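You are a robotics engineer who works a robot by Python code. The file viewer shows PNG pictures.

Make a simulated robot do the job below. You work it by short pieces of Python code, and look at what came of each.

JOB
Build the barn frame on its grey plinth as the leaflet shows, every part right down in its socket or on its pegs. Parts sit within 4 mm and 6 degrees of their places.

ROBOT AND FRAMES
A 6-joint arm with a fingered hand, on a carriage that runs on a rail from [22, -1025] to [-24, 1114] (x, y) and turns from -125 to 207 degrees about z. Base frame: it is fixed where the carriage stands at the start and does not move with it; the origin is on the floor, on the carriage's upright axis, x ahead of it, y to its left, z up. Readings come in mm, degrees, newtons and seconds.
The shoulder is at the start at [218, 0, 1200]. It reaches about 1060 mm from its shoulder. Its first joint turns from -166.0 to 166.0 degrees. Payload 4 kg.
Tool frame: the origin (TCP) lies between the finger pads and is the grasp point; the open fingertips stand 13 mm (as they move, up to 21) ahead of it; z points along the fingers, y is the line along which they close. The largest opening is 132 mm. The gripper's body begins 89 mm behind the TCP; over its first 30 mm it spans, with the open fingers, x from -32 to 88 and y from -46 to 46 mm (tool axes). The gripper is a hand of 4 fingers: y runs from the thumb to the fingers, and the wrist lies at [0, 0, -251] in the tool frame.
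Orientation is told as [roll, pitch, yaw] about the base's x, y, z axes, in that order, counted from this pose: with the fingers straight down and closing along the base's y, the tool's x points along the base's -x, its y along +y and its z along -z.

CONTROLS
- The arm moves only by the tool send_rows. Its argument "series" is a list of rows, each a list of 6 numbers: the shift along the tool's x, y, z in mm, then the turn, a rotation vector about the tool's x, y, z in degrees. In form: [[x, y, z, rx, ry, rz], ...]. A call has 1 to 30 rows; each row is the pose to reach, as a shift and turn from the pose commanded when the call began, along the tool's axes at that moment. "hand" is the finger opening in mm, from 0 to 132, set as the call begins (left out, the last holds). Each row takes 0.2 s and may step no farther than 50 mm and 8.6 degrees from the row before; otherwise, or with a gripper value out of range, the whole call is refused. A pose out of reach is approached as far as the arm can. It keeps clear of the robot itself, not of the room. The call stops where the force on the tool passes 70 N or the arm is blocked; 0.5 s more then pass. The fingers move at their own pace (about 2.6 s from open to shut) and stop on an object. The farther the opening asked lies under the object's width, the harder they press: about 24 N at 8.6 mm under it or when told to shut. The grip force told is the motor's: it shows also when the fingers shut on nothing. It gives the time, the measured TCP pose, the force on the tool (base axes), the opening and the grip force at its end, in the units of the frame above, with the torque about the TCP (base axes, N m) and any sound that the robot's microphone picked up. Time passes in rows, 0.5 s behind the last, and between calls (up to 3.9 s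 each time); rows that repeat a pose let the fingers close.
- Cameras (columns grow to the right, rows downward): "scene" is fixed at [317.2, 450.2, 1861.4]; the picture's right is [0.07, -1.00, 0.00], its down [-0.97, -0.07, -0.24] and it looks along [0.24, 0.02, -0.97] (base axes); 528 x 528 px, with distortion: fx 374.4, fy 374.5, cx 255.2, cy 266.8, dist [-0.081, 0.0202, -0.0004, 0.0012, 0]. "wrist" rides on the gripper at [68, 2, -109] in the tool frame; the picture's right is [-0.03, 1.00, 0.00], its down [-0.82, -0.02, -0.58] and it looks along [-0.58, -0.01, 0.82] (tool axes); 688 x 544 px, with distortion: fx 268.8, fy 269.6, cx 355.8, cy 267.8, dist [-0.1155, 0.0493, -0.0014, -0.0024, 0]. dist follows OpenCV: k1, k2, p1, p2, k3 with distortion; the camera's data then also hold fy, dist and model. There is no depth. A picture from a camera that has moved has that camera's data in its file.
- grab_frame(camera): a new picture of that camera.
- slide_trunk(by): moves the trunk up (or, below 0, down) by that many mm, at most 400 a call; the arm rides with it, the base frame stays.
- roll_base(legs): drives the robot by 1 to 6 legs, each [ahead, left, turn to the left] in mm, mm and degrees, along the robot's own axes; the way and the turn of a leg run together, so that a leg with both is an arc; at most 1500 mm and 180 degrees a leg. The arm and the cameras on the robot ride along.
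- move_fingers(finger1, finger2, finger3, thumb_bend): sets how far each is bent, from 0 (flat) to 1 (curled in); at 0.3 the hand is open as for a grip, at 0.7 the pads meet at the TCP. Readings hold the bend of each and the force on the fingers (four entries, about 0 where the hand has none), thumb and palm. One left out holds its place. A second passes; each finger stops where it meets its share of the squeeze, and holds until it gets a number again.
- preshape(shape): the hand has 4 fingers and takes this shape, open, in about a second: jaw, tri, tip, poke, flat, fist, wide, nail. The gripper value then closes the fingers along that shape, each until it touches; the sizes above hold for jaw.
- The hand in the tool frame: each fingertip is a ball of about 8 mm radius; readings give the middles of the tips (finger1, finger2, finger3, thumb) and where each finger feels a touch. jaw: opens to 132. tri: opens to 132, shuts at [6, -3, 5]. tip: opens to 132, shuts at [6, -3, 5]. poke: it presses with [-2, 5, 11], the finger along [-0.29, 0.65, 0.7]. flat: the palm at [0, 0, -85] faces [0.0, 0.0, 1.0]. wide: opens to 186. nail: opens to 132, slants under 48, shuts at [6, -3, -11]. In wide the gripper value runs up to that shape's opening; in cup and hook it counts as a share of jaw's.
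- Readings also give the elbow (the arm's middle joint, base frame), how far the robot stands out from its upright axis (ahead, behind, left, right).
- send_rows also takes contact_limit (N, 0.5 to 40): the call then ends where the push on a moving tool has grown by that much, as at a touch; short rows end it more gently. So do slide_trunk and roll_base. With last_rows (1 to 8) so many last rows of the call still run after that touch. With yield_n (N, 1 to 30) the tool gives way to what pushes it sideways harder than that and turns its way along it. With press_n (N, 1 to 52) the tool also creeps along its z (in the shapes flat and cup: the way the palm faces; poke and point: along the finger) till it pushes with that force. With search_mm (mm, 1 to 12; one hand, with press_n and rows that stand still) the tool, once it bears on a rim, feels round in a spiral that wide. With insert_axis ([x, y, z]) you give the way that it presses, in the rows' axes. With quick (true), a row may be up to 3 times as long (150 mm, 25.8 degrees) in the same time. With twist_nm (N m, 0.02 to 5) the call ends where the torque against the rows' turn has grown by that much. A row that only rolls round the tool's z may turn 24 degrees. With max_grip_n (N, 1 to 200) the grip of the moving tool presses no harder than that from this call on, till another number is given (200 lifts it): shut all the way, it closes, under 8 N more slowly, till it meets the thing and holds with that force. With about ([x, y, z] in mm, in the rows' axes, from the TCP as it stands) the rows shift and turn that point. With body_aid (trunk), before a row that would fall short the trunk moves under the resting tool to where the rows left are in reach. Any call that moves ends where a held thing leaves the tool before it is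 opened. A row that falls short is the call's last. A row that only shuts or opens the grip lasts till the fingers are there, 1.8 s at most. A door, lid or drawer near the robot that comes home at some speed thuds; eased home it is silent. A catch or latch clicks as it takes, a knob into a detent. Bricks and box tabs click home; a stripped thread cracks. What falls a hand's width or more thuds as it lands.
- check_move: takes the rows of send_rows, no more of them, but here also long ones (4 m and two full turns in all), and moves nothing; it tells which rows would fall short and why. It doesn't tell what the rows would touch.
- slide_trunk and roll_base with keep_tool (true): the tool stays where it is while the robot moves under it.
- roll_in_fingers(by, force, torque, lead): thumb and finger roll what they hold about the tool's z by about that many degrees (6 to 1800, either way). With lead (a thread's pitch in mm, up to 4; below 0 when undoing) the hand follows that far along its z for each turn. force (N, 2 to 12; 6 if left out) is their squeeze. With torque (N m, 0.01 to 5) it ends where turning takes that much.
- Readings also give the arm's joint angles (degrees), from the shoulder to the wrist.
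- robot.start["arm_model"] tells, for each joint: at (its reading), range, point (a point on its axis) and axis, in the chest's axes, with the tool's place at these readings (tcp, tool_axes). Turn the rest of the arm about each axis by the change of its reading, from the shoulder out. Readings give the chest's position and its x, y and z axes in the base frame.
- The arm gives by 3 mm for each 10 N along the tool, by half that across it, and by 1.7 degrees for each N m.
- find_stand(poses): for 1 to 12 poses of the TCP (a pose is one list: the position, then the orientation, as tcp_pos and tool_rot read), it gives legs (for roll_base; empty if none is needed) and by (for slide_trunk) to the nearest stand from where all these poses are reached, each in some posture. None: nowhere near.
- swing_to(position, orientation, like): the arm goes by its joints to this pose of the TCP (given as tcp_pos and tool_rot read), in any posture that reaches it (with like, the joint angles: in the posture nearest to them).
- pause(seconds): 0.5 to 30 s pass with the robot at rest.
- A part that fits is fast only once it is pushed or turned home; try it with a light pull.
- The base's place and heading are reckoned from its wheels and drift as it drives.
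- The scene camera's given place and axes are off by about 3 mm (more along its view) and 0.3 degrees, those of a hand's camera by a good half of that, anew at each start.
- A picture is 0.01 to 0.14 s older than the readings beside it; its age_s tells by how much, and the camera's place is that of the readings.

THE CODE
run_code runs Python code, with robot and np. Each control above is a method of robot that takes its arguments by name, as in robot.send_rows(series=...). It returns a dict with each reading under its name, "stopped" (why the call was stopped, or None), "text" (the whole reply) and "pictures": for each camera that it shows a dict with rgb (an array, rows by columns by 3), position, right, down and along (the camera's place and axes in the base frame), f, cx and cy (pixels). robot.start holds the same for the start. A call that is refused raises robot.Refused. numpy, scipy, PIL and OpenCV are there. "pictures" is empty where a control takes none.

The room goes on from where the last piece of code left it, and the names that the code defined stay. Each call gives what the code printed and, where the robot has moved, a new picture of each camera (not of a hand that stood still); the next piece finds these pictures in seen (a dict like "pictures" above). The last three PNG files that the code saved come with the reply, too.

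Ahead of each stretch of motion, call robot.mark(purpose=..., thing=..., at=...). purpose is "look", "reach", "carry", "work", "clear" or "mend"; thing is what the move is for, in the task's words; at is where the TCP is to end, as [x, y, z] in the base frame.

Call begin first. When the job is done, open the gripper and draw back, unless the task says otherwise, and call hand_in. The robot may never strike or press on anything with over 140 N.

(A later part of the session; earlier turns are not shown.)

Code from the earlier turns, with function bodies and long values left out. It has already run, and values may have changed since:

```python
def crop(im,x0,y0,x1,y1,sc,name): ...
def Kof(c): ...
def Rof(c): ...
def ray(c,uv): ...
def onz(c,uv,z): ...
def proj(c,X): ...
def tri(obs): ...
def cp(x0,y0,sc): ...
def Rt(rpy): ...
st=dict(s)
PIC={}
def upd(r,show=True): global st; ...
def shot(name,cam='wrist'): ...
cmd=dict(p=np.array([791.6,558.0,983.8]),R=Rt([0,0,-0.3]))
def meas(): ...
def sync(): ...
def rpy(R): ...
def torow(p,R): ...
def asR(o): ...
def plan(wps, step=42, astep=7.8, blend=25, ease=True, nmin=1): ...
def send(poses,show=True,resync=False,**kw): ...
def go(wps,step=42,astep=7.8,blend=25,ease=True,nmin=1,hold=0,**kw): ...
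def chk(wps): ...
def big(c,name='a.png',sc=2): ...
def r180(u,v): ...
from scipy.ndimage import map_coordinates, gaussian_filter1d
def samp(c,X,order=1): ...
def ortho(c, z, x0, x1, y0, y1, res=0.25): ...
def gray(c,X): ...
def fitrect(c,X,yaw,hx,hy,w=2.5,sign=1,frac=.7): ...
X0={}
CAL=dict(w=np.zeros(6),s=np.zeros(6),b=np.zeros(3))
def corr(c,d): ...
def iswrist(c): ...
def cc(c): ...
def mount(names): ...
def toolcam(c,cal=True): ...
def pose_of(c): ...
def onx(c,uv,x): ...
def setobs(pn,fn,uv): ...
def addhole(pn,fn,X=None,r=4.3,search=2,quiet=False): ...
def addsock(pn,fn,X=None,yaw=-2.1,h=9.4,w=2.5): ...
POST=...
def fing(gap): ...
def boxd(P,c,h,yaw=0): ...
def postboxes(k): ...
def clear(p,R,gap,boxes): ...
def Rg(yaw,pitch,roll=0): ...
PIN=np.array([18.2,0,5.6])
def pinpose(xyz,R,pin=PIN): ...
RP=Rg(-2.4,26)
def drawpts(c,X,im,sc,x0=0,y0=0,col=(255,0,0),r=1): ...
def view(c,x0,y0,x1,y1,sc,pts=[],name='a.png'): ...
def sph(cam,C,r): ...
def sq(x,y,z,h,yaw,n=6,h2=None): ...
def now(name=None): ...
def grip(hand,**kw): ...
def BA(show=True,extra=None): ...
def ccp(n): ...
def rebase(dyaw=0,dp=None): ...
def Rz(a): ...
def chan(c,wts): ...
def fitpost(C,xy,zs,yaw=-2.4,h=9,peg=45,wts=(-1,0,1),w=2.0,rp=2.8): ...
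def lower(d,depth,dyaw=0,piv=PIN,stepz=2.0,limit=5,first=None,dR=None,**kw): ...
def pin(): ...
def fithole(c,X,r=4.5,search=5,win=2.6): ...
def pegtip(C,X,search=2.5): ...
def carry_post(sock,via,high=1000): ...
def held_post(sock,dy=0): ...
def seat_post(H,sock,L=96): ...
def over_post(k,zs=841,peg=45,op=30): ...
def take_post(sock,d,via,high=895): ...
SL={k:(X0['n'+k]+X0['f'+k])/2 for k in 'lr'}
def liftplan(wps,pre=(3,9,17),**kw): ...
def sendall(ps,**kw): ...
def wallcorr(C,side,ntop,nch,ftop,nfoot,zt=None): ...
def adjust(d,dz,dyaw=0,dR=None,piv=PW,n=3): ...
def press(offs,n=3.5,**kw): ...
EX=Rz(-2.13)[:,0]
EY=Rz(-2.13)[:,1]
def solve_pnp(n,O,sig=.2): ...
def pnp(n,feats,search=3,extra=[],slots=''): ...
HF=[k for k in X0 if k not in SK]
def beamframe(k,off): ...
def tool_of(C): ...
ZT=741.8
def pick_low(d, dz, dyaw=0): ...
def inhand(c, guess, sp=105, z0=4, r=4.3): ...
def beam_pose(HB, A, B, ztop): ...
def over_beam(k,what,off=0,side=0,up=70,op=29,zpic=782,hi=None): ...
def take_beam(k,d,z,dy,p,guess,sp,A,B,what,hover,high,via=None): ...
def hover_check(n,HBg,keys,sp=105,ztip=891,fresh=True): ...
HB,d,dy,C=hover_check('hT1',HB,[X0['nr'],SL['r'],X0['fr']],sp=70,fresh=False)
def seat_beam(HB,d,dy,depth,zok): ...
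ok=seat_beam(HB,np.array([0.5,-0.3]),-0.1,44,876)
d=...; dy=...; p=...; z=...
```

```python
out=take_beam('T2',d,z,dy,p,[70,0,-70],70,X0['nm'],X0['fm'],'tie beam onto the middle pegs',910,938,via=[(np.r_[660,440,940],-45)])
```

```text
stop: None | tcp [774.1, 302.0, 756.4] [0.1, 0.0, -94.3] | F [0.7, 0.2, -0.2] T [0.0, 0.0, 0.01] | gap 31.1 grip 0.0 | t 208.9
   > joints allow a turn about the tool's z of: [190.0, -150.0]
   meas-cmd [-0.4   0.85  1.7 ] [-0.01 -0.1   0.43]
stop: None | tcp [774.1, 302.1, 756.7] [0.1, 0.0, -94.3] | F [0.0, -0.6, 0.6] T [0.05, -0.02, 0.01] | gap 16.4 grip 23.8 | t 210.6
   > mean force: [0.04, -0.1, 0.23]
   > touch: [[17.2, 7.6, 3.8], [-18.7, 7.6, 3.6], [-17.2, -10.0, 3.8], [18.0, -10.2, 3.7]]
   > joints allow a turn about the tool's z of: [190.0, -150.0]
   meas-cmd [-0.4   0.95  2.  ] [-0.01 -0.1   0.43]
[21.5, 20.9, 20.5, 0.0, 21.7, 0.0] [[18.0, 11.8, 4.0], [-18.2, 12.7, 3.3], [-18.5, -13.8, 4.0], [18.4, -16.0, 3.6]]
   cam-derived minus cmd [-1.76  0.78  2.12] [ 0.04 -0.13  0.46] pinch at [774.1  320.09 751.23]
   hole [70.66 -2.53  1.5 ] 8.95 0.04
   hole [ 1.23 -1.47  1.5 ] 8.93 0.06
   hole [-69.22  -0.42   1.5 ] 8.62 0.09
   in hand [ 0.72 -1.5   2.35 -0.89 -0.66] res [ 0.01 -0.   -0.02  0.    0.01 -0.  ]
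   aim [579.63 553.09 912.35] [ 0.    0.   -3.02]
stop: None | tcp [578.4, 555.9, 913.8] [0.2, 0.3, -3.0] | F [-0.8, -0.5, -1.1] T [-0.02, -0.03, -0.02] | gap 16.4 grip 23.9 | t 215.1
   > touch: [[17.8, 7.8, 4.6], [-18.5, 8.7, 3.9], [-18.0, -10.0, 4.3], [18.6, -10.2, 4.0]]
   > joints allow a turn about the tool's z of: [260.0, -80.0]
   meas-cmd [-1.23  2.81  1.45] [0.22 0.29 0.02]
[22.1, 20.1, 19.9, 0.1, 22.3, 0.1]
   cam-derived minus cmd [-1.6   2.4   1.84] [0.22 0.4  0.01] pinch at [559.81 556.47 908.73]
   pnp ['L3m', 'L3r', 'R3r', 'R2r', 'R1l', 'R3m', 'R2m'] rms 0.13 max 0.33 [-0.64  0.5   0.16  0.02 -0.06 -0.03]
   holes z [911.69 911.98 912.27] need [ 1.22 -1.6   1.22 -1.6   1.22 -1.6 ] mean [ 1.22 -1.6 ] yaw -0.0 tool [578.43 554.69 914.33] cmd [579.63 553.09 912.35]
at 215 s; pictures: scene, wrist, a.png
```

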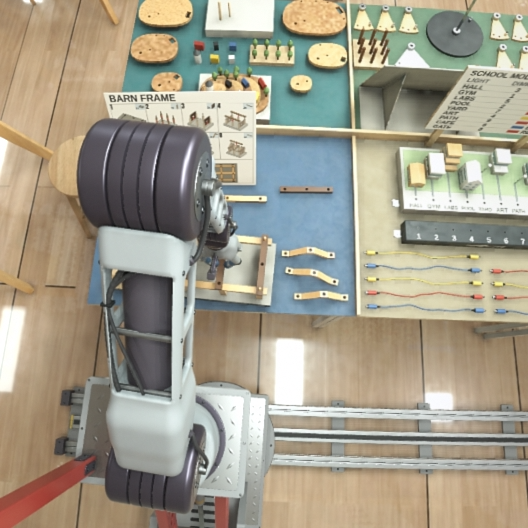

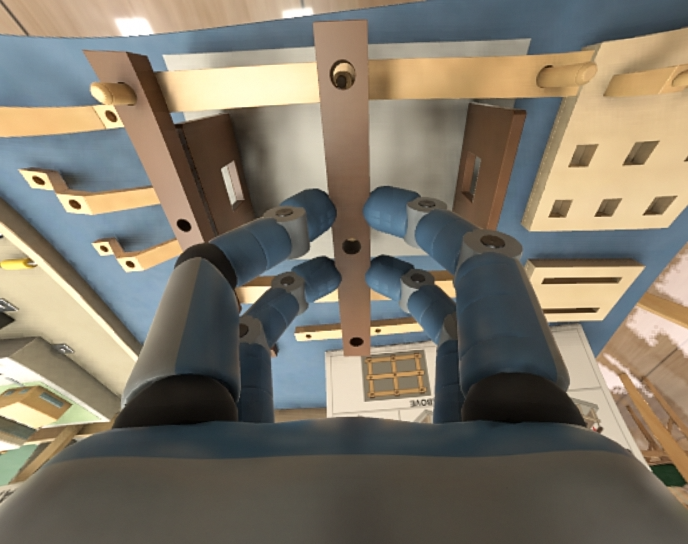

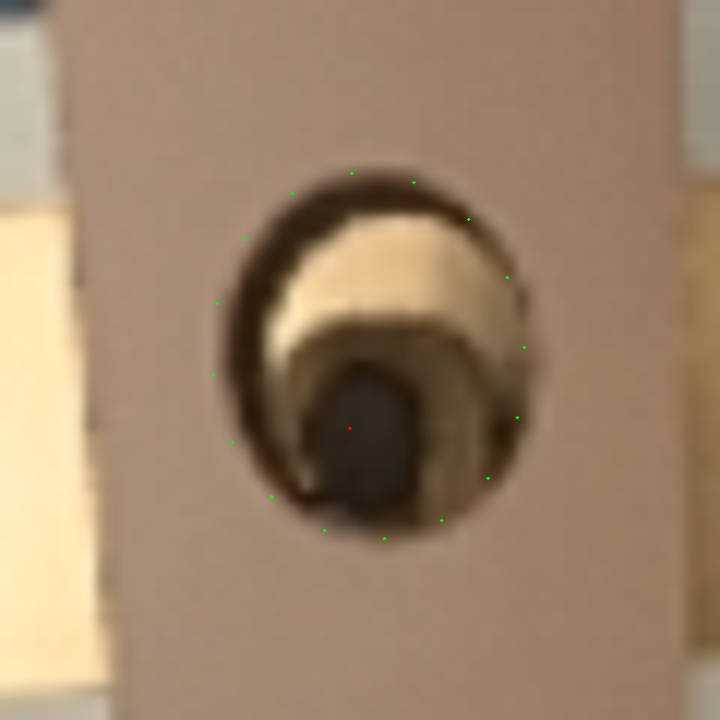

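```python
HB,d,dy,C=out
ok=seat_beam(HB,np.array([1.3,-1.2]),0,45,878)
if ok:
    chk([(np.r_[beamframe('T3',0)[0],918],beamframe('T3',0)[1]),(np.r_[beamframe('T3',0)[0],754],beamframe('T3',0)[1])])
```

```text
stop: stopped in row 22: the force on the tool changed by as much as was asked; the commanded pose now lies on the row's line, as far along as the tool got | tcp [579.6, 553.8, 878.6] [0.1, 0.3, -3.1] | F [0.1, -0.2, 2.1] T [-0.02, -0.05, 0.0] | gap 17.1 grip 23.9 | t 220.1
   > touch: [[18.7, 7.8, 3.7], [-18.5, 9.3, 3.5], [-18.3, -8.8, 3.6], [17.8, -10.2, 3.0]]
   > joints allow a turn about the tool's z of: [270.0, -80.0]
   > stopped in row 22: the force on the tool changed by as much as was asked; the commanded pose now lies on the row's line, as far along as the tool got
   went down 34.4 pivot z 875.6
stop: None | tcp [579.7, 553.7, 878.4] [0.3, 0.2, -2.9] | F [0.3, 0.6, 6.2] T [-0.01, 0.02, 0.0] | gap 17.5 grip 23.3 | t 220.8
   > mean force: [0.01, -0.2, 4.54]
   > touch: [[18.5, 7.8, 4.2], [-17.8, 9.2, 3.7], [-17.5, -9.2, 4.1], [18.9, -10.0, 4.1]]
   > joints allow a turn about the tool's z of: [270.0, -80.0]
   went down 0.2
   cam-derived minus cmd [-1.49  1.37 -0.63] [ 0.2   0.28 -0.07] pinch at [561.24 554.26 871.63]
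   pnp ['L3m', 'L3r', 'R3r', 'R3m', 'R2m'] rms 0.14 max 0.34 [ 0.46 -0.09 -0.14  0.04 -0.01 -0.03]
   seated holes [508.48 554.9  874.39 578.43 552.24 874.8  648.37 549.59 875.2 ]
every row is in reach
fingertips at the last pose, as now bent (base frame): [[874.0, 340.0, 747.0], [876.0, 304.0, 747.0], [849.0, 302.0, 747.0], [847.0, 338.0, 747.0]]
at 221 s; pictures: scene, wrist, b.png
```

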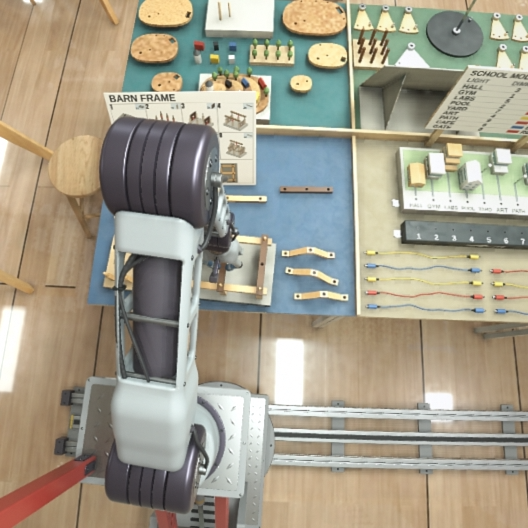

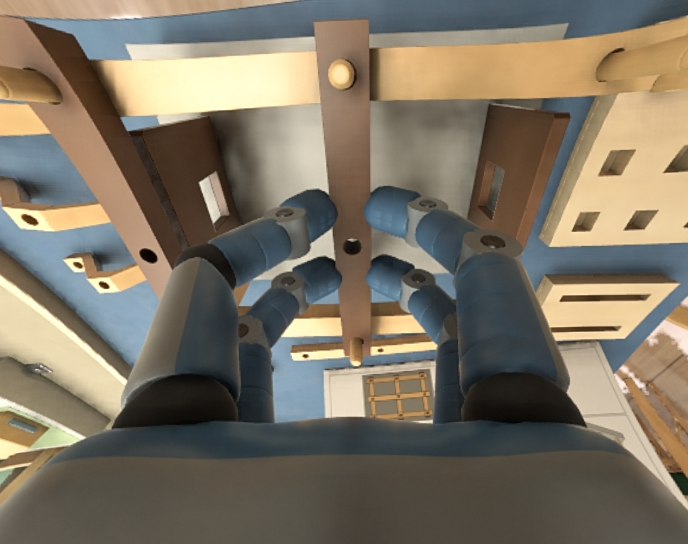

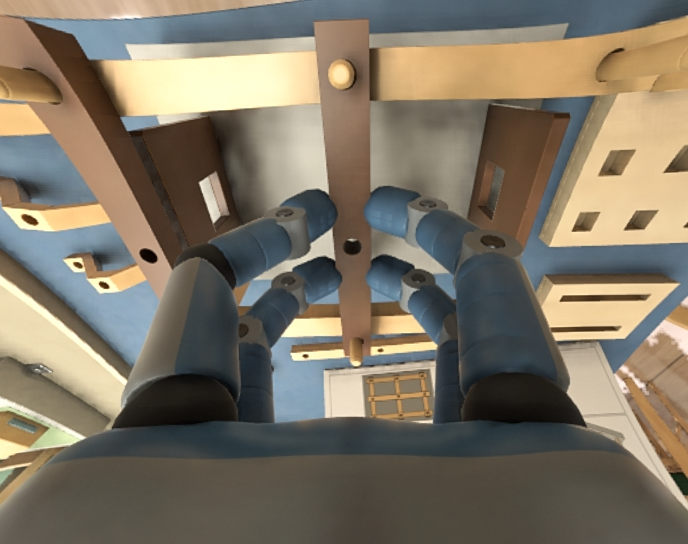

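```python
d,z,dy,p=over_beam('T3',('tie beam on the middle pegs','third tie beam'),up=58,zpic=786)
```

```text
tips [[17.9, 21.2, 4.9], [-18.0, 21.8, 5.9], [-17.1, -21.8, 4.9], [18.5, -21.9, 4.8]] ff [0.0, 0.1, 0.0, 0.1, 0.1, 0.1]
stop: None | tcp [863.3, 319.8, 782.2] [0.0, -0.2, -86.3] | F [-0.1, -0.1, 0.0] T [0.02, 0.0, -0.04] | gap 30.2 grip 0.0 | t 226.6
   > joints allow a turn about the tool's z of: [190.0, -140.0]
   meas-cmd [-0.43  0.82 -3.8 ] [-0.2  -0.01  0.1 ]
   cam-derived minus cmd [-0.82  2.23 -4.72] [-0.17 -0.08  0.15] pinch at [861.73 339.36 775.63]
   pnp ['T3l', 'T3m', 'T3r', 'R3r'] rms 0.3 max 0.54 [-0.67  1.66  0.59 -0.01 -0.04 -0.1 ]
   tool [862.21 319.48 781.78] [ -0.02  -0.18 -86.2 ] aim [863.73 318.98] -86.4035332843868
at 227 s; pictures: scene, wrist
```

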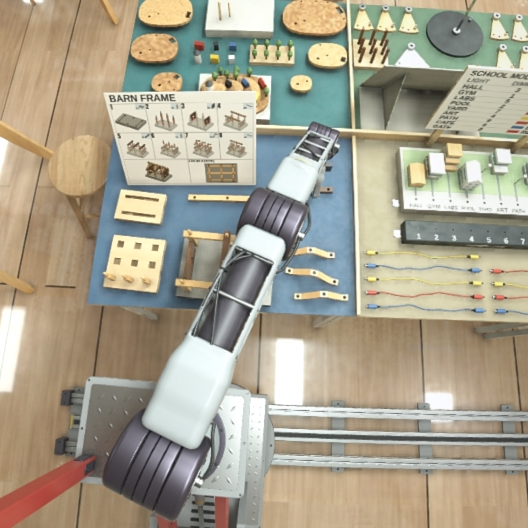

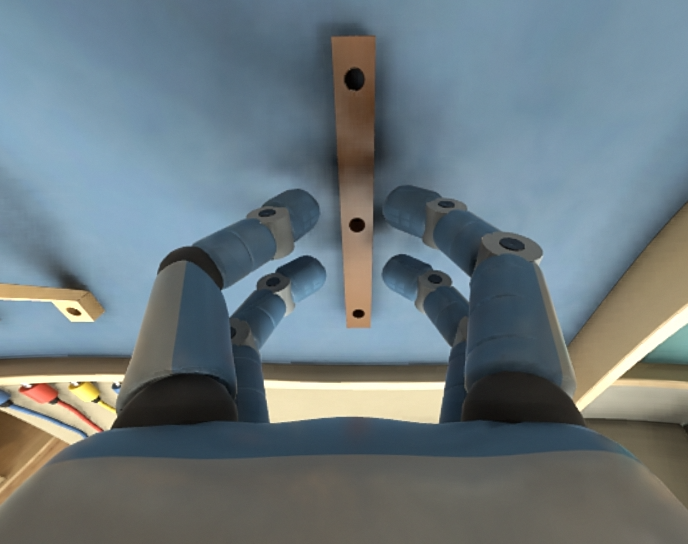

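```python
ZT=740.6
out=take_beam('T3',d,z,dy,p,[70,0,-70],70,X0['nl'],X0['fl'],'tie beam onto the left pegs',910,938,via=[(np.r_[730,490,940],-50)])
```

```text
stop: None | tcp [863.1, 320.9, 753.7] [0.1, -0.3, -86.3] | F [0.1, 0.5, 0.7] T [0.02, 0.0, 0.01] | gap 30.2 grip 0.0 | t 228.6
   > joints allow a turn about the tool's z of: [190.0, -140.0]
   meas-cmd [-0.63  1.92  0.2 ] [-0.29 -0.12  0.31]
stop: None | tcp [863.0, 320.9, 753.3] [0.1, -0.3, -86.3] | F [-0.1, -0.3, 0.7] T [-0.02, -0.02, -0.02] | gap 16.6 grip 24.4 | t 230.4
   > mean force: [0.07, 0.07, 0.22]
   > touch: [[19.0, 9.6, 4.0], [-17.8, 10.2, 3.4], [-17.9, -8.7, 4.1], [18.1, -9.7, 3.8]]
   > joints allow a turn about the tool's z of: [190.0, -140.0]
   meas-cmd [-0.73  1.92 -0.2 ] [-0.29 -0.12  0.31]
[20.5, 20.8, 20.8, 0.1, 20.6, 0.0] [[18.1, 13.8, 3.6], [-17.9, 13.6, 3.9], [-17.3, -13.1, 3.5], [17.9, -14.0, 4.1]]
   cam-derived minus cmd [1.44 2.38 0.02] [-0.2  -0.19  0.49] pinch at [863.97 339.51 747.86]
   hole [69.99 -0.85  1.5 ] 9.21 0.14
   hole [-1.69 -0.19  1.5 ] 9.22 0.06
   hole [-73.57   0.49   1.5 ] 8.91 0.13
   in hand [-0.06 -0.14 -1.12 -0.54 -0.12] res [-0.    0.    0.01 -0.   -0.01  0.  ]
   aim [582.64 656.71 908.88] [ 0.    0.   -2.66]
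stop: None | tcp [581.6, 657.6, 909.0] [0.1, -0.1, -2.6] | F [-0.3, 0.4, -1.1] T [-0.03, -0.01, -0.01] | gap 16.6 grip 23.4 | t 234.9
   > touch: [[18.1, 8.4, 3.6], [-17.8, 9.9, 2.7], [-17.7, -7.7, 4.4], [18.2, -8.5, 3.7]]
   > joints allow a turn about the tool's z of: [250.0, -90.0]
   meas-cmd [-1.04  0.89  0.12] [ 0.1  -0.1   0.06]
[20.4, 20.6, 20.8, 0.0, 20.3, 0.1]
   cam-derived minus cmd [-1.48  1.44 -0.04] [0.09 0.03 0.1 ] pinch at [562.98 658.98 903.25]
   pnp ['L3l', 'L3m', 'R3m'] rms 0.12 max 0.22 [-0.35 -0.08 -0.45 -0.02 -0.03  0.1 ]
   holes z [910.17 910.31 910.45] need [ 1.78 -1.06  1.79 -1.05  1.79 -1.04] mean [ 1.79 -1.05] yaw 0.0 tool [580.86 657.76 909.19] cmd [582.64 656.71 908.88]
at 235 s; pictures: scene, wrist, a.png
```

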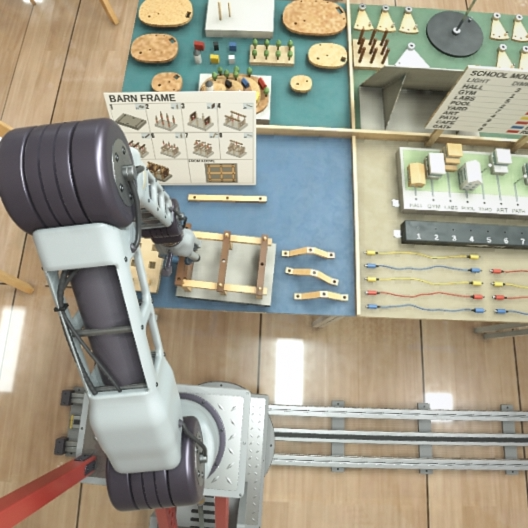

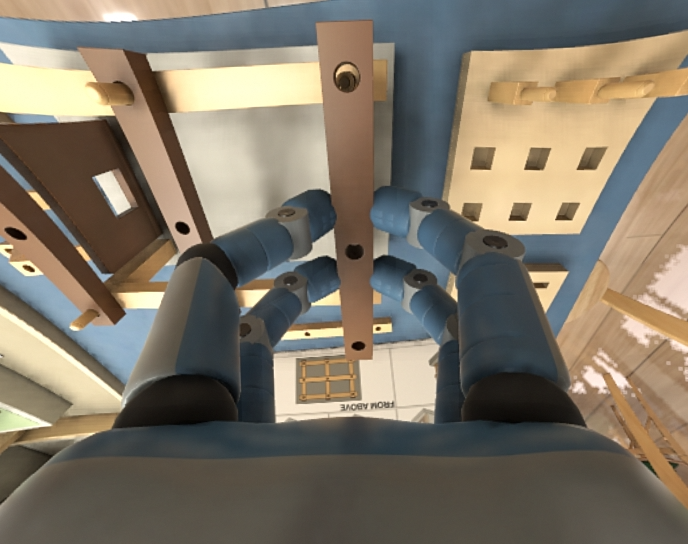

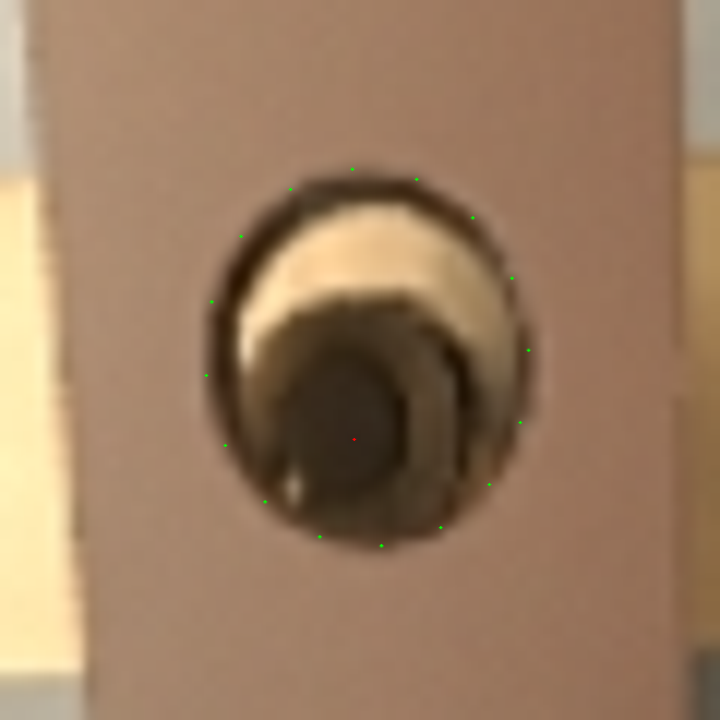

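```python
HB,d,dy,C=out
ok=seat_beam(HB,np.array([1.4,-1.1]),0,44,878)
PIC['seat3']=PIC['seat']; CAL['pp']['seat3']=CAL['pp']['seat']
```

```text
stop: stopped in row 21: the force on the tool changed by as much as was asked; the commanded pose now lies on the row's line, as far along as the tool got | tcp [583.9, 657.6, 874.0] [0.1, 0.1, -2.7] | F [0.2, 0.2, 0.2] T [-0.04, 0.02, 0.01] | gap 15.8 grip 24.2 | t 239.6
   > touch: [[17.6, 9.5, 4.2], [-18.0, 10.4, 3.7], [-17.4, -7.4, 4.2], [18.6, -9.0, 4.0]]
   > joints allow a turn about the tool's z of: [250.0, -100.0]
   > stopped in row 21: the force on the tool changed by as much as was asked; the commanded pose now lies on the row's line, as far along as the tool got
   went down 35.2 pivot z 874.8
stop: None | tcp [584.0, 657.6, 873.7] [0.1, 0.1, -2.7] | F [-0.5, 0.0, 5.6] T [-0.05, 0.03, -0.01] | gap 15.8 grip 24.3 | t 240.3
   > mean force: [0.23, 0.02, 4.69]
   > touch: [[18.1, 9.6, 3.8], [-18.1, 9.4, 4.7], [-18.6, -7.8, 3.8], [17.3, -8.4, 4.1]]
   > joints allow a turn about the tool's z of: [250.0, -100.0]
   went down 0.3
   cam-derived minus cmd [-0.75  1.3  -0.33] [0.02 0.12 0.  ] pinch at [565.1  657.76 867.48]
   pnp ['L3l', 'L3m'] rms 0.12 max 0.21 [ 0.38  0.58  0.01 -0.03  0.03 -0.01]
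   seated holes [513.97 659.74 874.48 583.92 657.17 874.52 653.87 654.61 874.57]
at 240 s; pictures: scene, wrist, b.png
```

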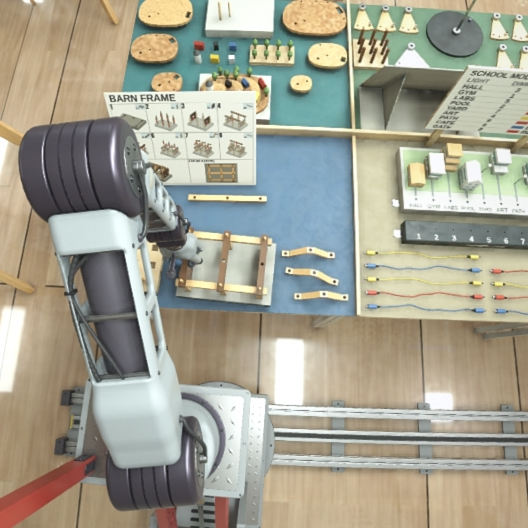

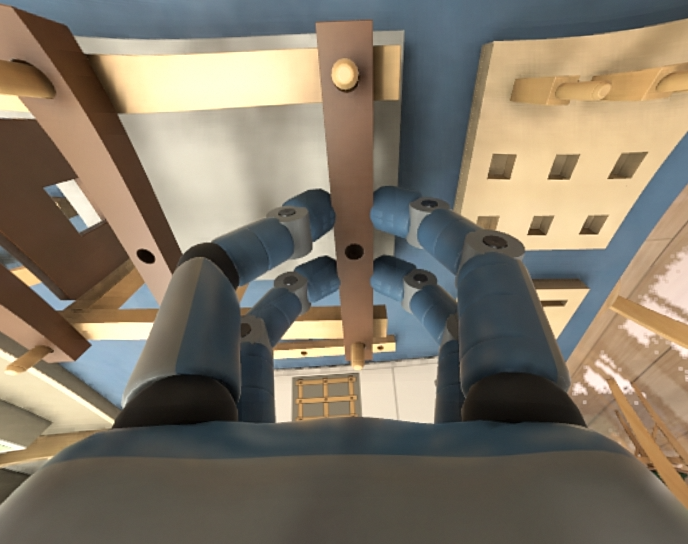

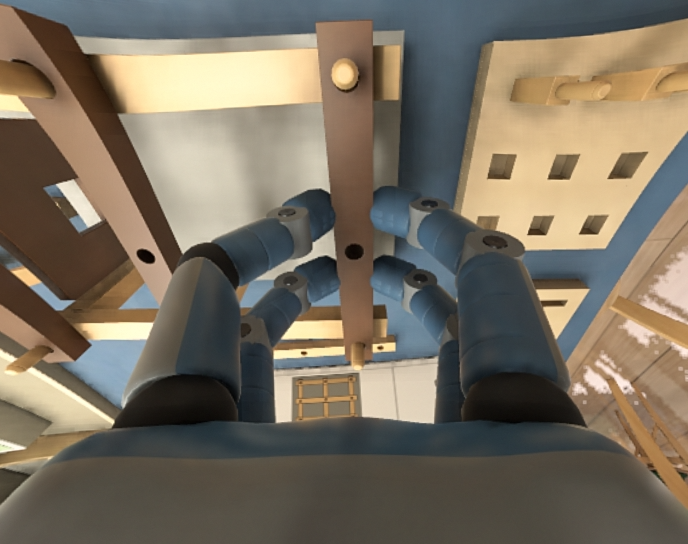

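```python
POST.update({'K1':(526,783.8),'K2':(528.6,838),'K3':(531,892.4)})
def over_king(k,what,up,op=22):
    robot.mark(purpose='clear',thing=what,at=list(map(float,cmd['p']+[0,0,up])))
    grip(29 if k=='K1' else op,show=False)
    t=np.r_[POST[k],822]
    robot.mark(purpose='reach',thing='king post in the rack',at=list(map(float,pinpose(t-[0,0,25],RP))))
    a=cmd['p']+[0,0,up]; hi=pinpose(np.r_[t[:2],890],RP)
    mid=np.r_[a[:2]+(hi[:2]-a[:2])*.6,a[2]-5]
    r=go([(a,None),(mid,Rg(-2.4,16) if k=='K1' else RP),(hi,RP),(pinpose(t,RP),RP)],blend=24,**({'hand':op} if k=='K1' else {}))
    c,p,R=now('o'+k); C=cc('o'+k); t,rr,e=pegtip(C,np.r_[POST[k],837],4); pn=p+R@PIN
    print('   peg',t,round(rr,2),round(e,2),'need',t[:2]-pn[:2],r['fingertips'])
    view(c,245,100,465,305,3,[(C,sq(t[0],t[1],806,7,-2.5)),(C,[t]),(C,[np.r_[pn[:2],806]])])
    return t[:2]-pn[:2],p
chk([(pinpose(np.r_[POST['K1'],890],RP),RP),(pinpose(np.r_[POST['K1'],797],RP),RP),(pinpose(np.r_[SL['r'][:2],975],RP),RP),(pinpose(np.r_[578,552,975],RP),RP)])
d,p=over_king('K1','tie beam on the left pegs',58)
```

```text
every row is in reach
fingertips at the last pose, as now bent (base frame): [[579.0, 568.0, 975.0], [612.0, 566.0, 959.0], [610.0, 539.0, 959.0], [578.0, 541.0, 975.0]]
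   tips [[17.3, 22.7, 5.2], [-17.8, 23.1, 5.1], [-17.9, -22.7, 5.5], [17.4, -23.0, 4.8]] ff [0.0, 0.0, 0.0, 0.0, 0.0, 0.0]
stop: None | tcp [543.3, 782.7, 819.1] [-0.1, 26.0, -2.1] | F [-0.7, 0.6, 0.0] T [0.02, -0.01, 0.02] | gap 21.6 grip 0.0 | t 244.5
   > joints allow a turn about the tool's z of: [250.0, -90.0]
   meas-cmd [-1.5  -0.31  0.05] [-0.09  0.    0.34]
   cam-derived minus cmd [-1.63  0.77 -0.23] [ 0.06 -0.07  0.29] pinch at [524.37 784.47 821.75]
   peg [525.16 784.23 837.  ] 2.44 0.07 need [ 0.79 -0.24] [[17.9, 19.0, 4.6], [-17.8, 19.1, 6.0], [-18.6, -18.6, 5.8], [18.0, -19.2, 5.1]]
at 244 s; pictures: scene, wrist, a.png
```

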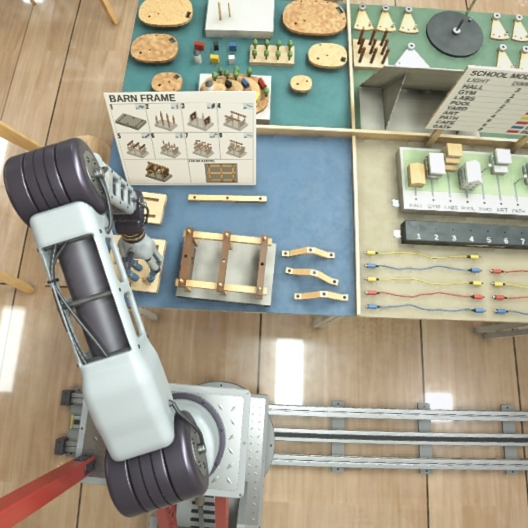

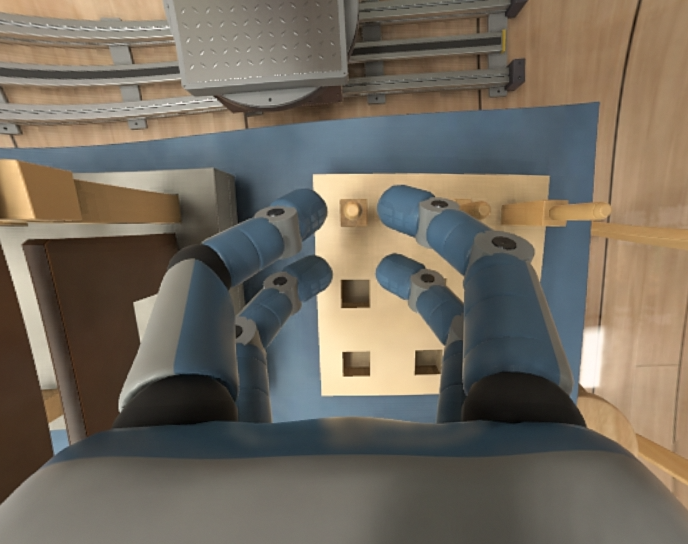

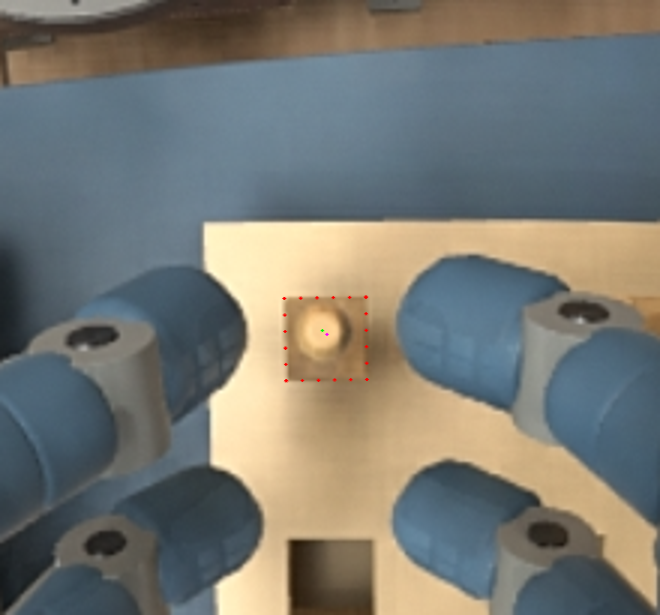

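```python
def grip_king(d,p):
    rebase(0,(p-cmd['p'])*.8)
    t=pin()+np.r_[d,0]; t[2]=797.5
    r=go([(pinpose(t,cmd['R']),None)],step=8,contact_limit=8)
    if r['stopped']: return False
    r=send([(cmd['p'],cmd['R'])]*3,hand=0); print(r['finger forces'],r['fingertips'])
    return min(r['finger forces'][0],r['finger forces'][4])>3
ok=grip_king(d,p)
c,p,R=now('gK1'); crop(c['rgb'],295,160,415,305,6,'a.png')
```

```text
stop: None | tcp [544.2, 783.2, 795.2] [0.0, 25.9, -2.1] | F [-0.5, -0.1, -0.2] T [0.03, -0.02, 0.02] | gap 21.6 grip 0.0 | t 246.0
   > joints allow a turn about the tool's z of: [250.0, -90.0]
   meas-cmd [-0.09 -0.19  0.65] [-0.  -0.1  0.3]
stop: None | tcp [544.1, 783.1, 795.2] [0.0, 25.9, -2.1] | F [-0.1, 1.0, -0.8] T [0.01, 0.01, -0.01] | gap 4.7 grip 23.9 | t 247.4
   > mean force: [0.15, -0.2, 0.17]
   > touch: [[17.8, 7.6, 4.8], -, -, [18.7, -6.2, 6.0]]
   > joints allow a turn about the tool's z of: [250.0, -90.0]
   meas-cmd [-0.19 -0.29  0.65] [-0.  -0.1  0.3]
[22.1, 0.0, 0.0, 0.1, 22.0, 0.0] [[18.5, 12.5, 4.8], [-18.4, 5.0, 3.7], [-18.0, -5.0, 3.7], [18.0, -11.1, 4.5]]
   cam-derived minus cmd [-0.36 -0.24  0.1 ] [ 0.1  -0.19  0.23] pinch at [525.12 783.85 797.54]
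at 247 s; pictures: scene, wrist, a.png
```

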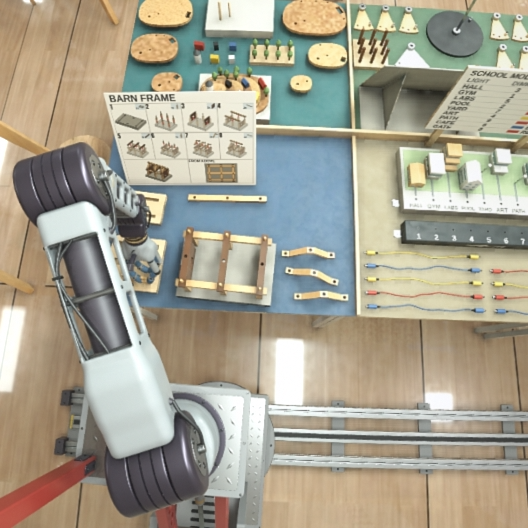

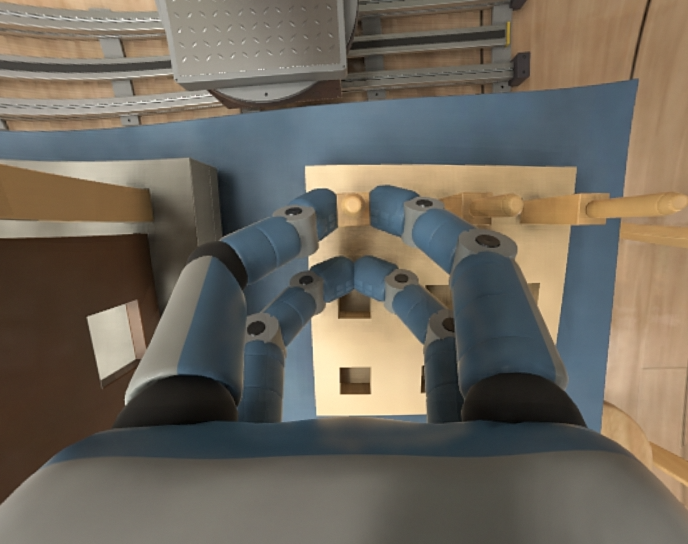

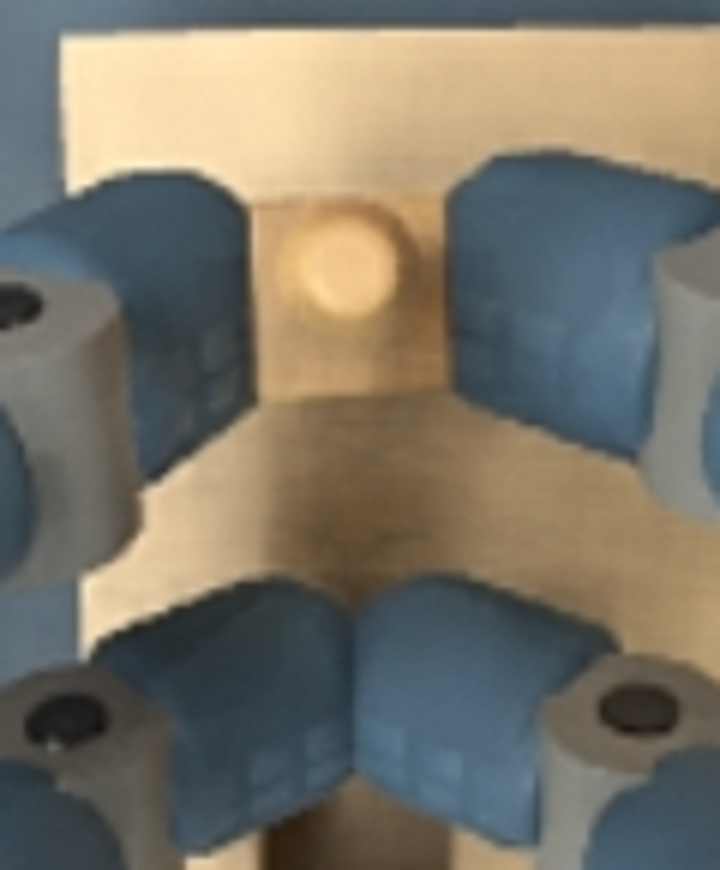

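```python
KH={'r':np.array([574.6,447.3,874.5]),'m':np.array([578.6,552.0,874.5]),'l':np.array([583.2,656.8,874.5])}
def carry_king(side,n):
    tgt=np.r_[KH[side][:2],934]; Rk=Rg(-2.0,26)
    robot.mark(purpose='carry',thing='king post to the hole in the tie beam',at=list(map(float,pinpose(tgt-[0,0,22],Rk))))
    a=pin()
    ps=liftplan([(pinpose([a[0]+3,a[1],945],Rk),Rk),(pinpose([570,715,968],Rk),Rk),(pinpose(np.r_[tgt[:2],968],Rk),Rk),(pinpose(tgt,Rk),Rk)],blend=22)
    r=sendall(ps); print(r['finger forces']); c,p,R=now(n); return c
c=carry_king('r','hK1'); big(c)
```

```text
stop: None | tcp [595.7, 447.3, 929.8] [0.0, 25.9, -1.7] | F [0.0, 0.1, -0.5] T [0.01, 0.02, 0.01] | gap 4.8 grip 24.0 | t 251.3
   > touch: [[18.4, 8.2, 4.6], -, -, [18.4, -6.2, 5.5]]
   > joints allow a turn about the tool's z of: [270.0, -70.0]
   meas-cmd [ 2.3   0.66 -1.25] [-0.  -0.1  0.3]
[22.5, 0.0, 0.0, 0.1, 22.5, 0.0]
   cam-derived minus cmd [ 2.    1.2  -1.56] [0.06 0.05 0.26] pinch at [576.6  448.42 932.46]
at 251 s; pictures: scene, wrist, a.png
```

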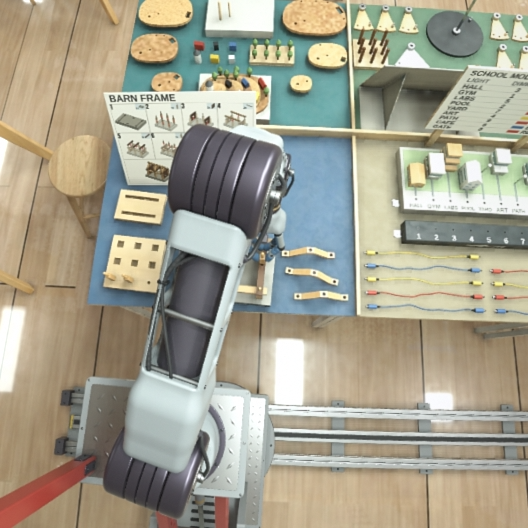

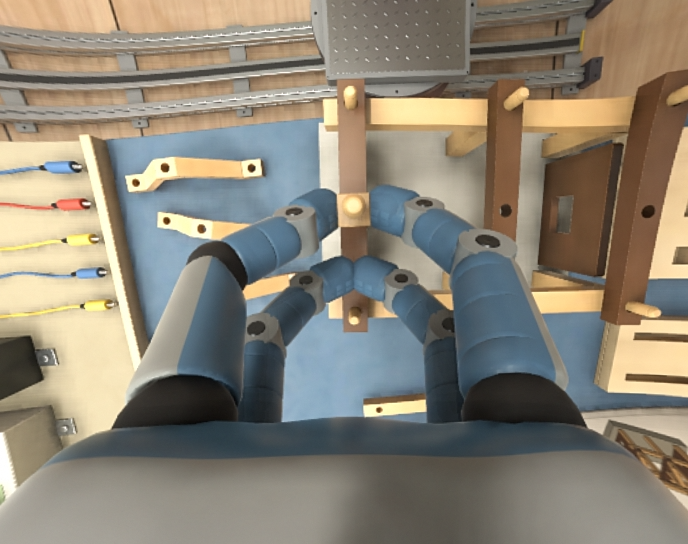

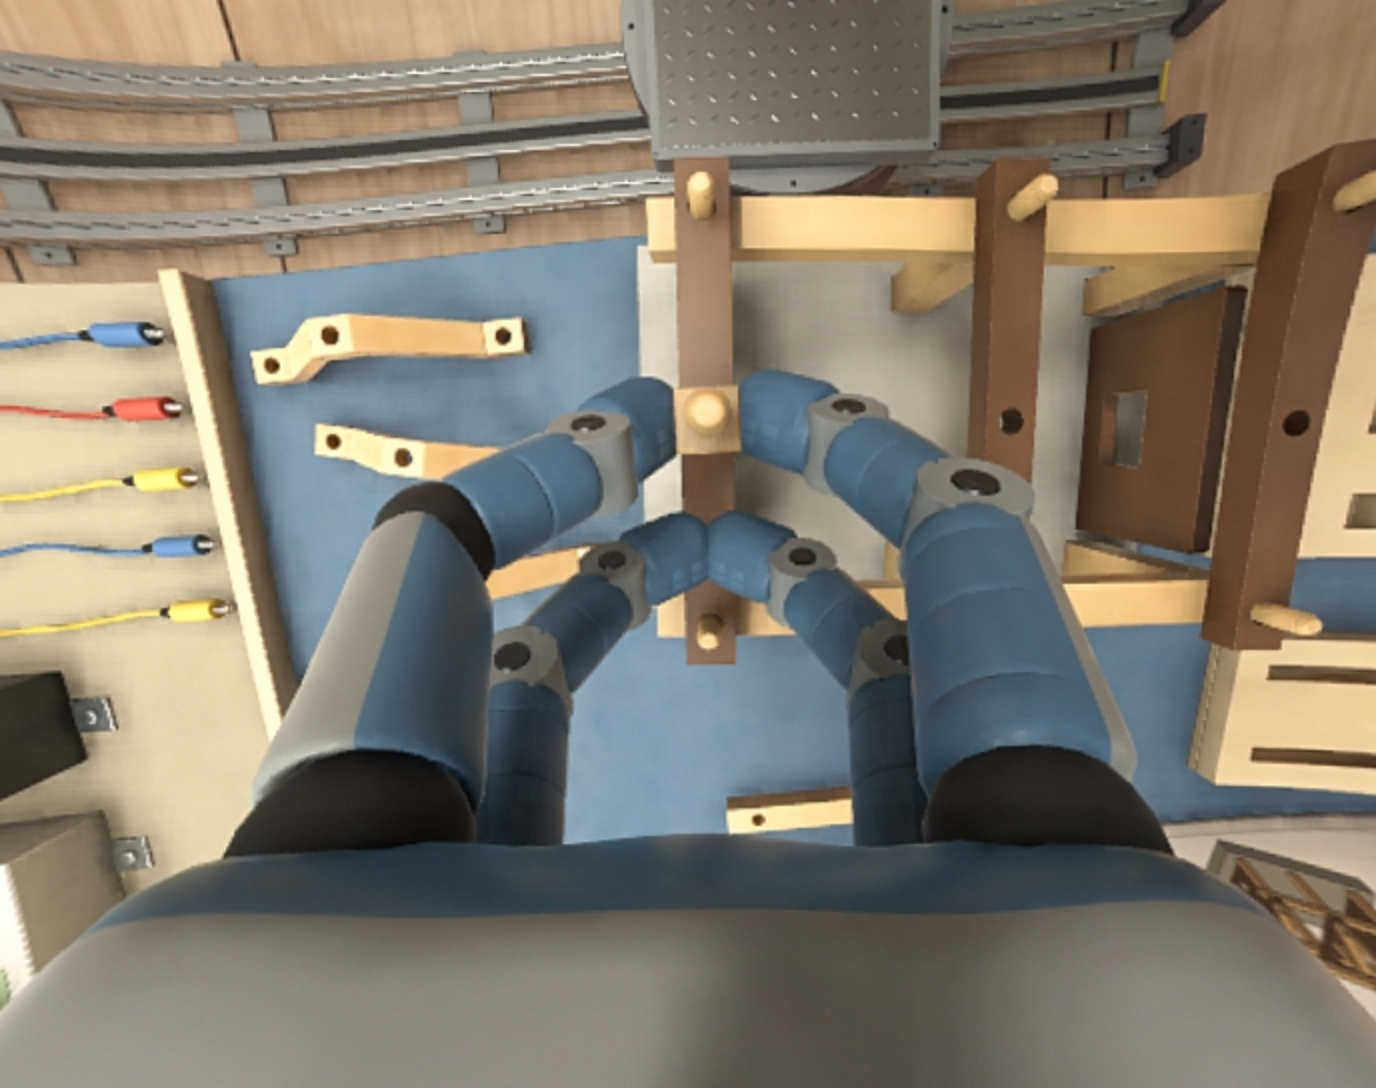

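```python
def edge_at(C,P,nrm,t,l,w=3,sign=0,n=9):
    ts=np.linspace(-l,l,n); ds=np.arange(-w,w,.05); X=(np.array(P)+t*ts[:,None,None]+nrm*ds[None,:,None]).reshape(-1,3)
    G=samp(C,X,1).reshape(n,len(ds),3).mean(0); D=np.linalg.norm(np.gradient(gaussian_filter1d(G,5,axis=0),axis=0),axis=1); k=D.argmax()
    lo,hi=max(k-14,0),min(k+15,len(ds)); wt=np.clip(D[lo:hi]-.5*D[k],0,None); return (ds[lo:hi]*wt).sum()/wt.sum()
def tie_centre(C,m,z=874.5):
    m=np.r_[m[:2],z]; lat=[]
    for s_ in (-40,-22,80):
        P=m+EX*s_; a=edge_at(C,P+EY*9,EY,EX,3); b=edge_at(C,P-EY*9,-EY,EX,3); lat.append([s_,(a-b)/2,18+a+b])
    lat=np.array(lat); a=edge_at(C,m+EX*85,EX,EY,5,4); b=edge_at(C,m-EX*85,-EX,EY,5,4)
    k=np.polyfit(lat[:,0],lat[:,1],1); print('   tie edges',lat.ravel(),'length',round(170+a+b,2))
    return m+EX*(a-b)/2+EY*k[1]
def held_king(n,side):
    c=PIC[n]; C=pnp(n,HF); p,R=tool_of(C); tp_=np.array(st['fingertips']); pn=p+R@(PIN+[0,(tp_[0,1]+tp_[3,1])/2-.7,0])
    m,ya,a,b=fitrect(chan(C,(-.5,-.5,.6)),pn+[0,0,8.5],-2.4,7.1,7.1,2.2,frac=.85); t,rr,e=pegtip(C,m+[0,0,31])
    foot=m+(m-t)*58/31; h=tie_centre(C,KH[side])
    print('   top',m,np.round([ya,a,b],2),'tip',t,round(rr,2),round(e,2),'foot',foot,'hole',h,'need',h[:2]-foot[:2],'top need',h[:2]-m[:2])
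    view(c,320,175,390,245,9,[(C,sq(*m,7,ya)),(C,[t]),(C,[h])])
    return m,t,foot,ya,h,C
H=held_king('hK1','r'); C=H[-1]
for k in 'ml': print(k,fithole(C,KH[k],4.4,2.5))
```

```text
pnp ['L3r', 'R2r', 'R1l', 'R1r', 'R2m', 'R1m'] rms 0.09 max 0.15 [-0.13  0.16  0.31  0.07 -0.04 -0.04]
   tie edges [-40.    -0.18  18.23 -22.    -0.11  17.8   80.     0.19  17.72] length 170.45
   top [577.17 448.31 940.69] [ 0.26 13.96 13.81] tip [577.22 448.91 971.69] 2.49 0.08 foot [577.07 447.2  882.69] hole [574.69 447.24 874.5 ] need [-2.37  0.04] top need [-2.47 -1.07]
m (array([578.41, 552.89, 874.5 ]), np.float64(4.203941731737145), np.float64(0.2605139540348609))
l (array([583.61, 657.31, 874.5 ]), np.float64(4.406589627314763), np.float64(0.09325165369423036))
at 251 s; pictures: a.png
```

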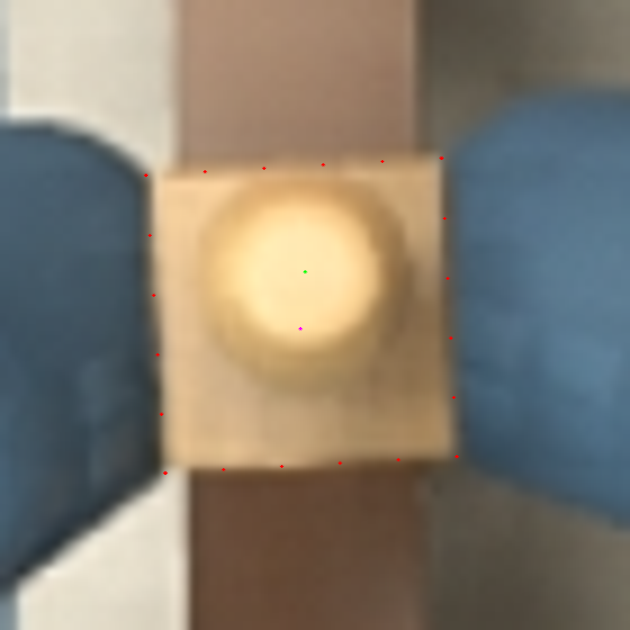

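```python
def seat_king(H,L=58):
    m,t,foot,ya,h,C=H; tn=h[:2]-m[:2]; fn=h[:2]-foot[:2]; e=(fn-tn)*.8
    dR=[np.degrees(e[1]/L),-np.degrees(e[0]/L),0]; d=fn-e*(L-8)/L
    print('   shift',d,'turn',np.round(dR,2),round(-2.1-ya,2),'expect down',m[2]-920.5)
    return lower(d,m[2]-920.5+7,float(np.clip(-2.1-ya,-4,4)),dR=dR,first=.5,stepz=1.6)
r=seat_king(H)
c,p,R=now('sK1'); H2=held_king('sK1','r')
```

```text
shift [-2.44 -0.72] turn [ 0.88 -0.08  0.  ] -2.36 expect down 20.19226558453863
stop: stopped in row 10: the force on the tool changed by as much as was asked; the commanded pose now lies on the row's line, as far along as the tool got | tcp [591.3, 445.3, 917.6] [0.9, 26.2, -3.9] | F [-0.1, 0.2, -0.1] T [-0.02, -0.02, 0.01] | gap 4.8 grip 23.7 | t 253.7
   > touch: [[17.8, 8.7, 5.4], -, -, [17.9, -7.0, 5.3]]
   > joints allow a turn about the tool's z of: [270.0, -70.0]
   > stopped in row 10: the force on the tool changed by as much as was asked; the commanded pose now lies on the row's line, as far along as the tool got
   went down 12.5 pivot z 921.5
   cam-derived minus cmd [1.58 1.11 0.93] [0.04 0.17 0.14] pinch at [573.75 447.64 922.46]
   pnp ['R2r', 'R1l', 'R1r', 'R2m', 'R1m'] rms 0.05 max 0.08 [-0.27 -0.69 -0.32  0.03 -0.04  0.02]
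   tie edges [-40.    -0.34  17.91 -22.    -0.26  17.98  80.     0.17  18.23] length 171.26
   top [573.38 447.58 931.16] [-2.33 14.08 13.87] tip [573.23 447.73 962.16] 2.54 0.04 foot [573.66 447.31 873.16] hole [574.78 447.13 874.5 ] need [ 1.12 -0.18] top need [ 1.4  -0.46]
at 254 s; pictures: scene, wrist, a.png
```

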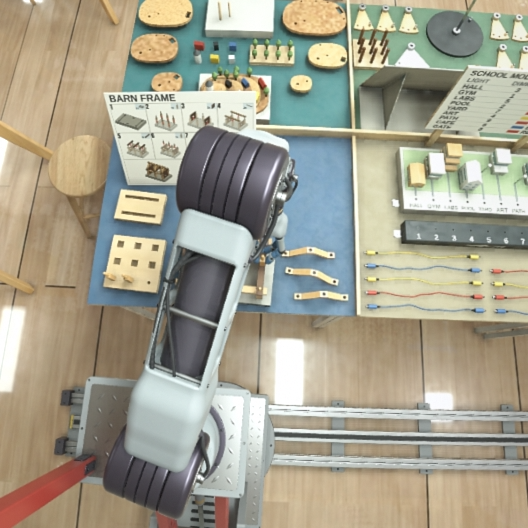

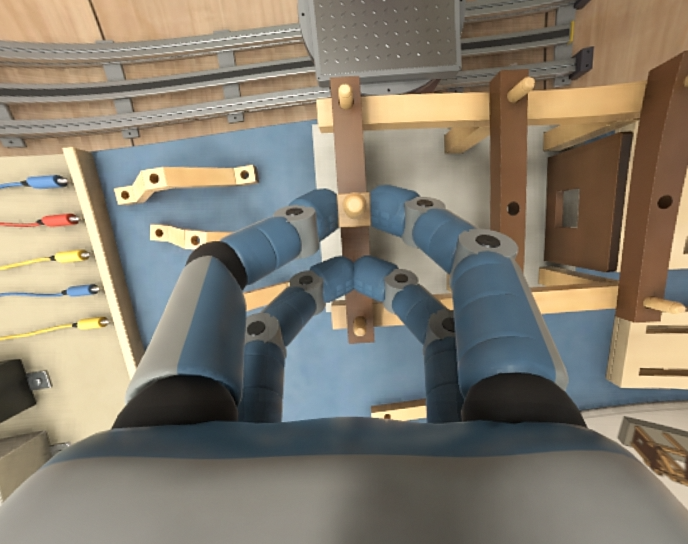

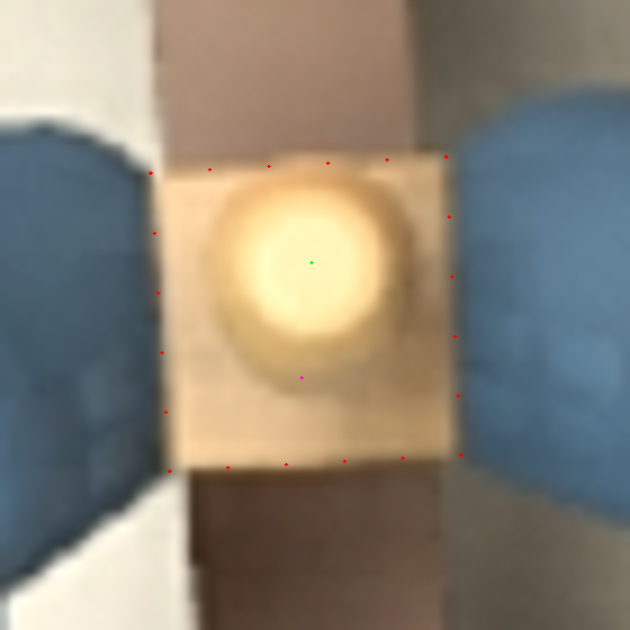

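```python
r=lower([1.0,-0.3],16,0,first=0.0,stepz=1.5,limit=7)
c,p,R=now('sK1'); H2=held_king('sK1','r')
```

```text
stop: stopped in row 12: the force on the tool changed by as much as was asked; the commanded pose now lies on the row's line, as far along as the tool got | tcp [593.5, 446.2, 907.8] [0.8, 26.3, -3.8] | F [0.6, -0.1, 2.1] T [0.01, 0.06, 0.01] | gap 4.9 grip 23.7 | t 256.7
   > touch: [[19.4, 8.2, 4.9], -, -, [19.3, -7.1, 5.3]]
   > joints allow a turn about the tool's z of: [270.0, -70.0]
   > stopped in row 12: the force on the tool changed by as much as was asked; the commanded pose now lies on the row's line, as far along as the tool got
   went down 10.6 pivot z 910.9
   cam-derived minus cmd [0.59 0.92 0.13] [-0.05  0.21  0.13] pinch at [573.75 447.16 911.06]
   pnp ['R2r', 'R1l', 'R1r', 'R2m', 'R1m'] rms 0.08 max 0.13 [0.41 0.44 0.1  0.   0.01 0.02]
   tie edges [-40.    -0.11  18.05 -22.    -0.07  17.97  80.     0.41  18.18] length 167.34
   top [574.32 447.8  919.53] [-4.68 14.08 13.91] tip [574.39 448.09 950.53] 2.57 0.08 foot [574.18 447.26 861.53] hole [576.65 447.27 874.5 ] need [2.48 0.02] top need [ 2.33 -0.53]
at 257 s; pictures: scene, wrist, a.png
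```

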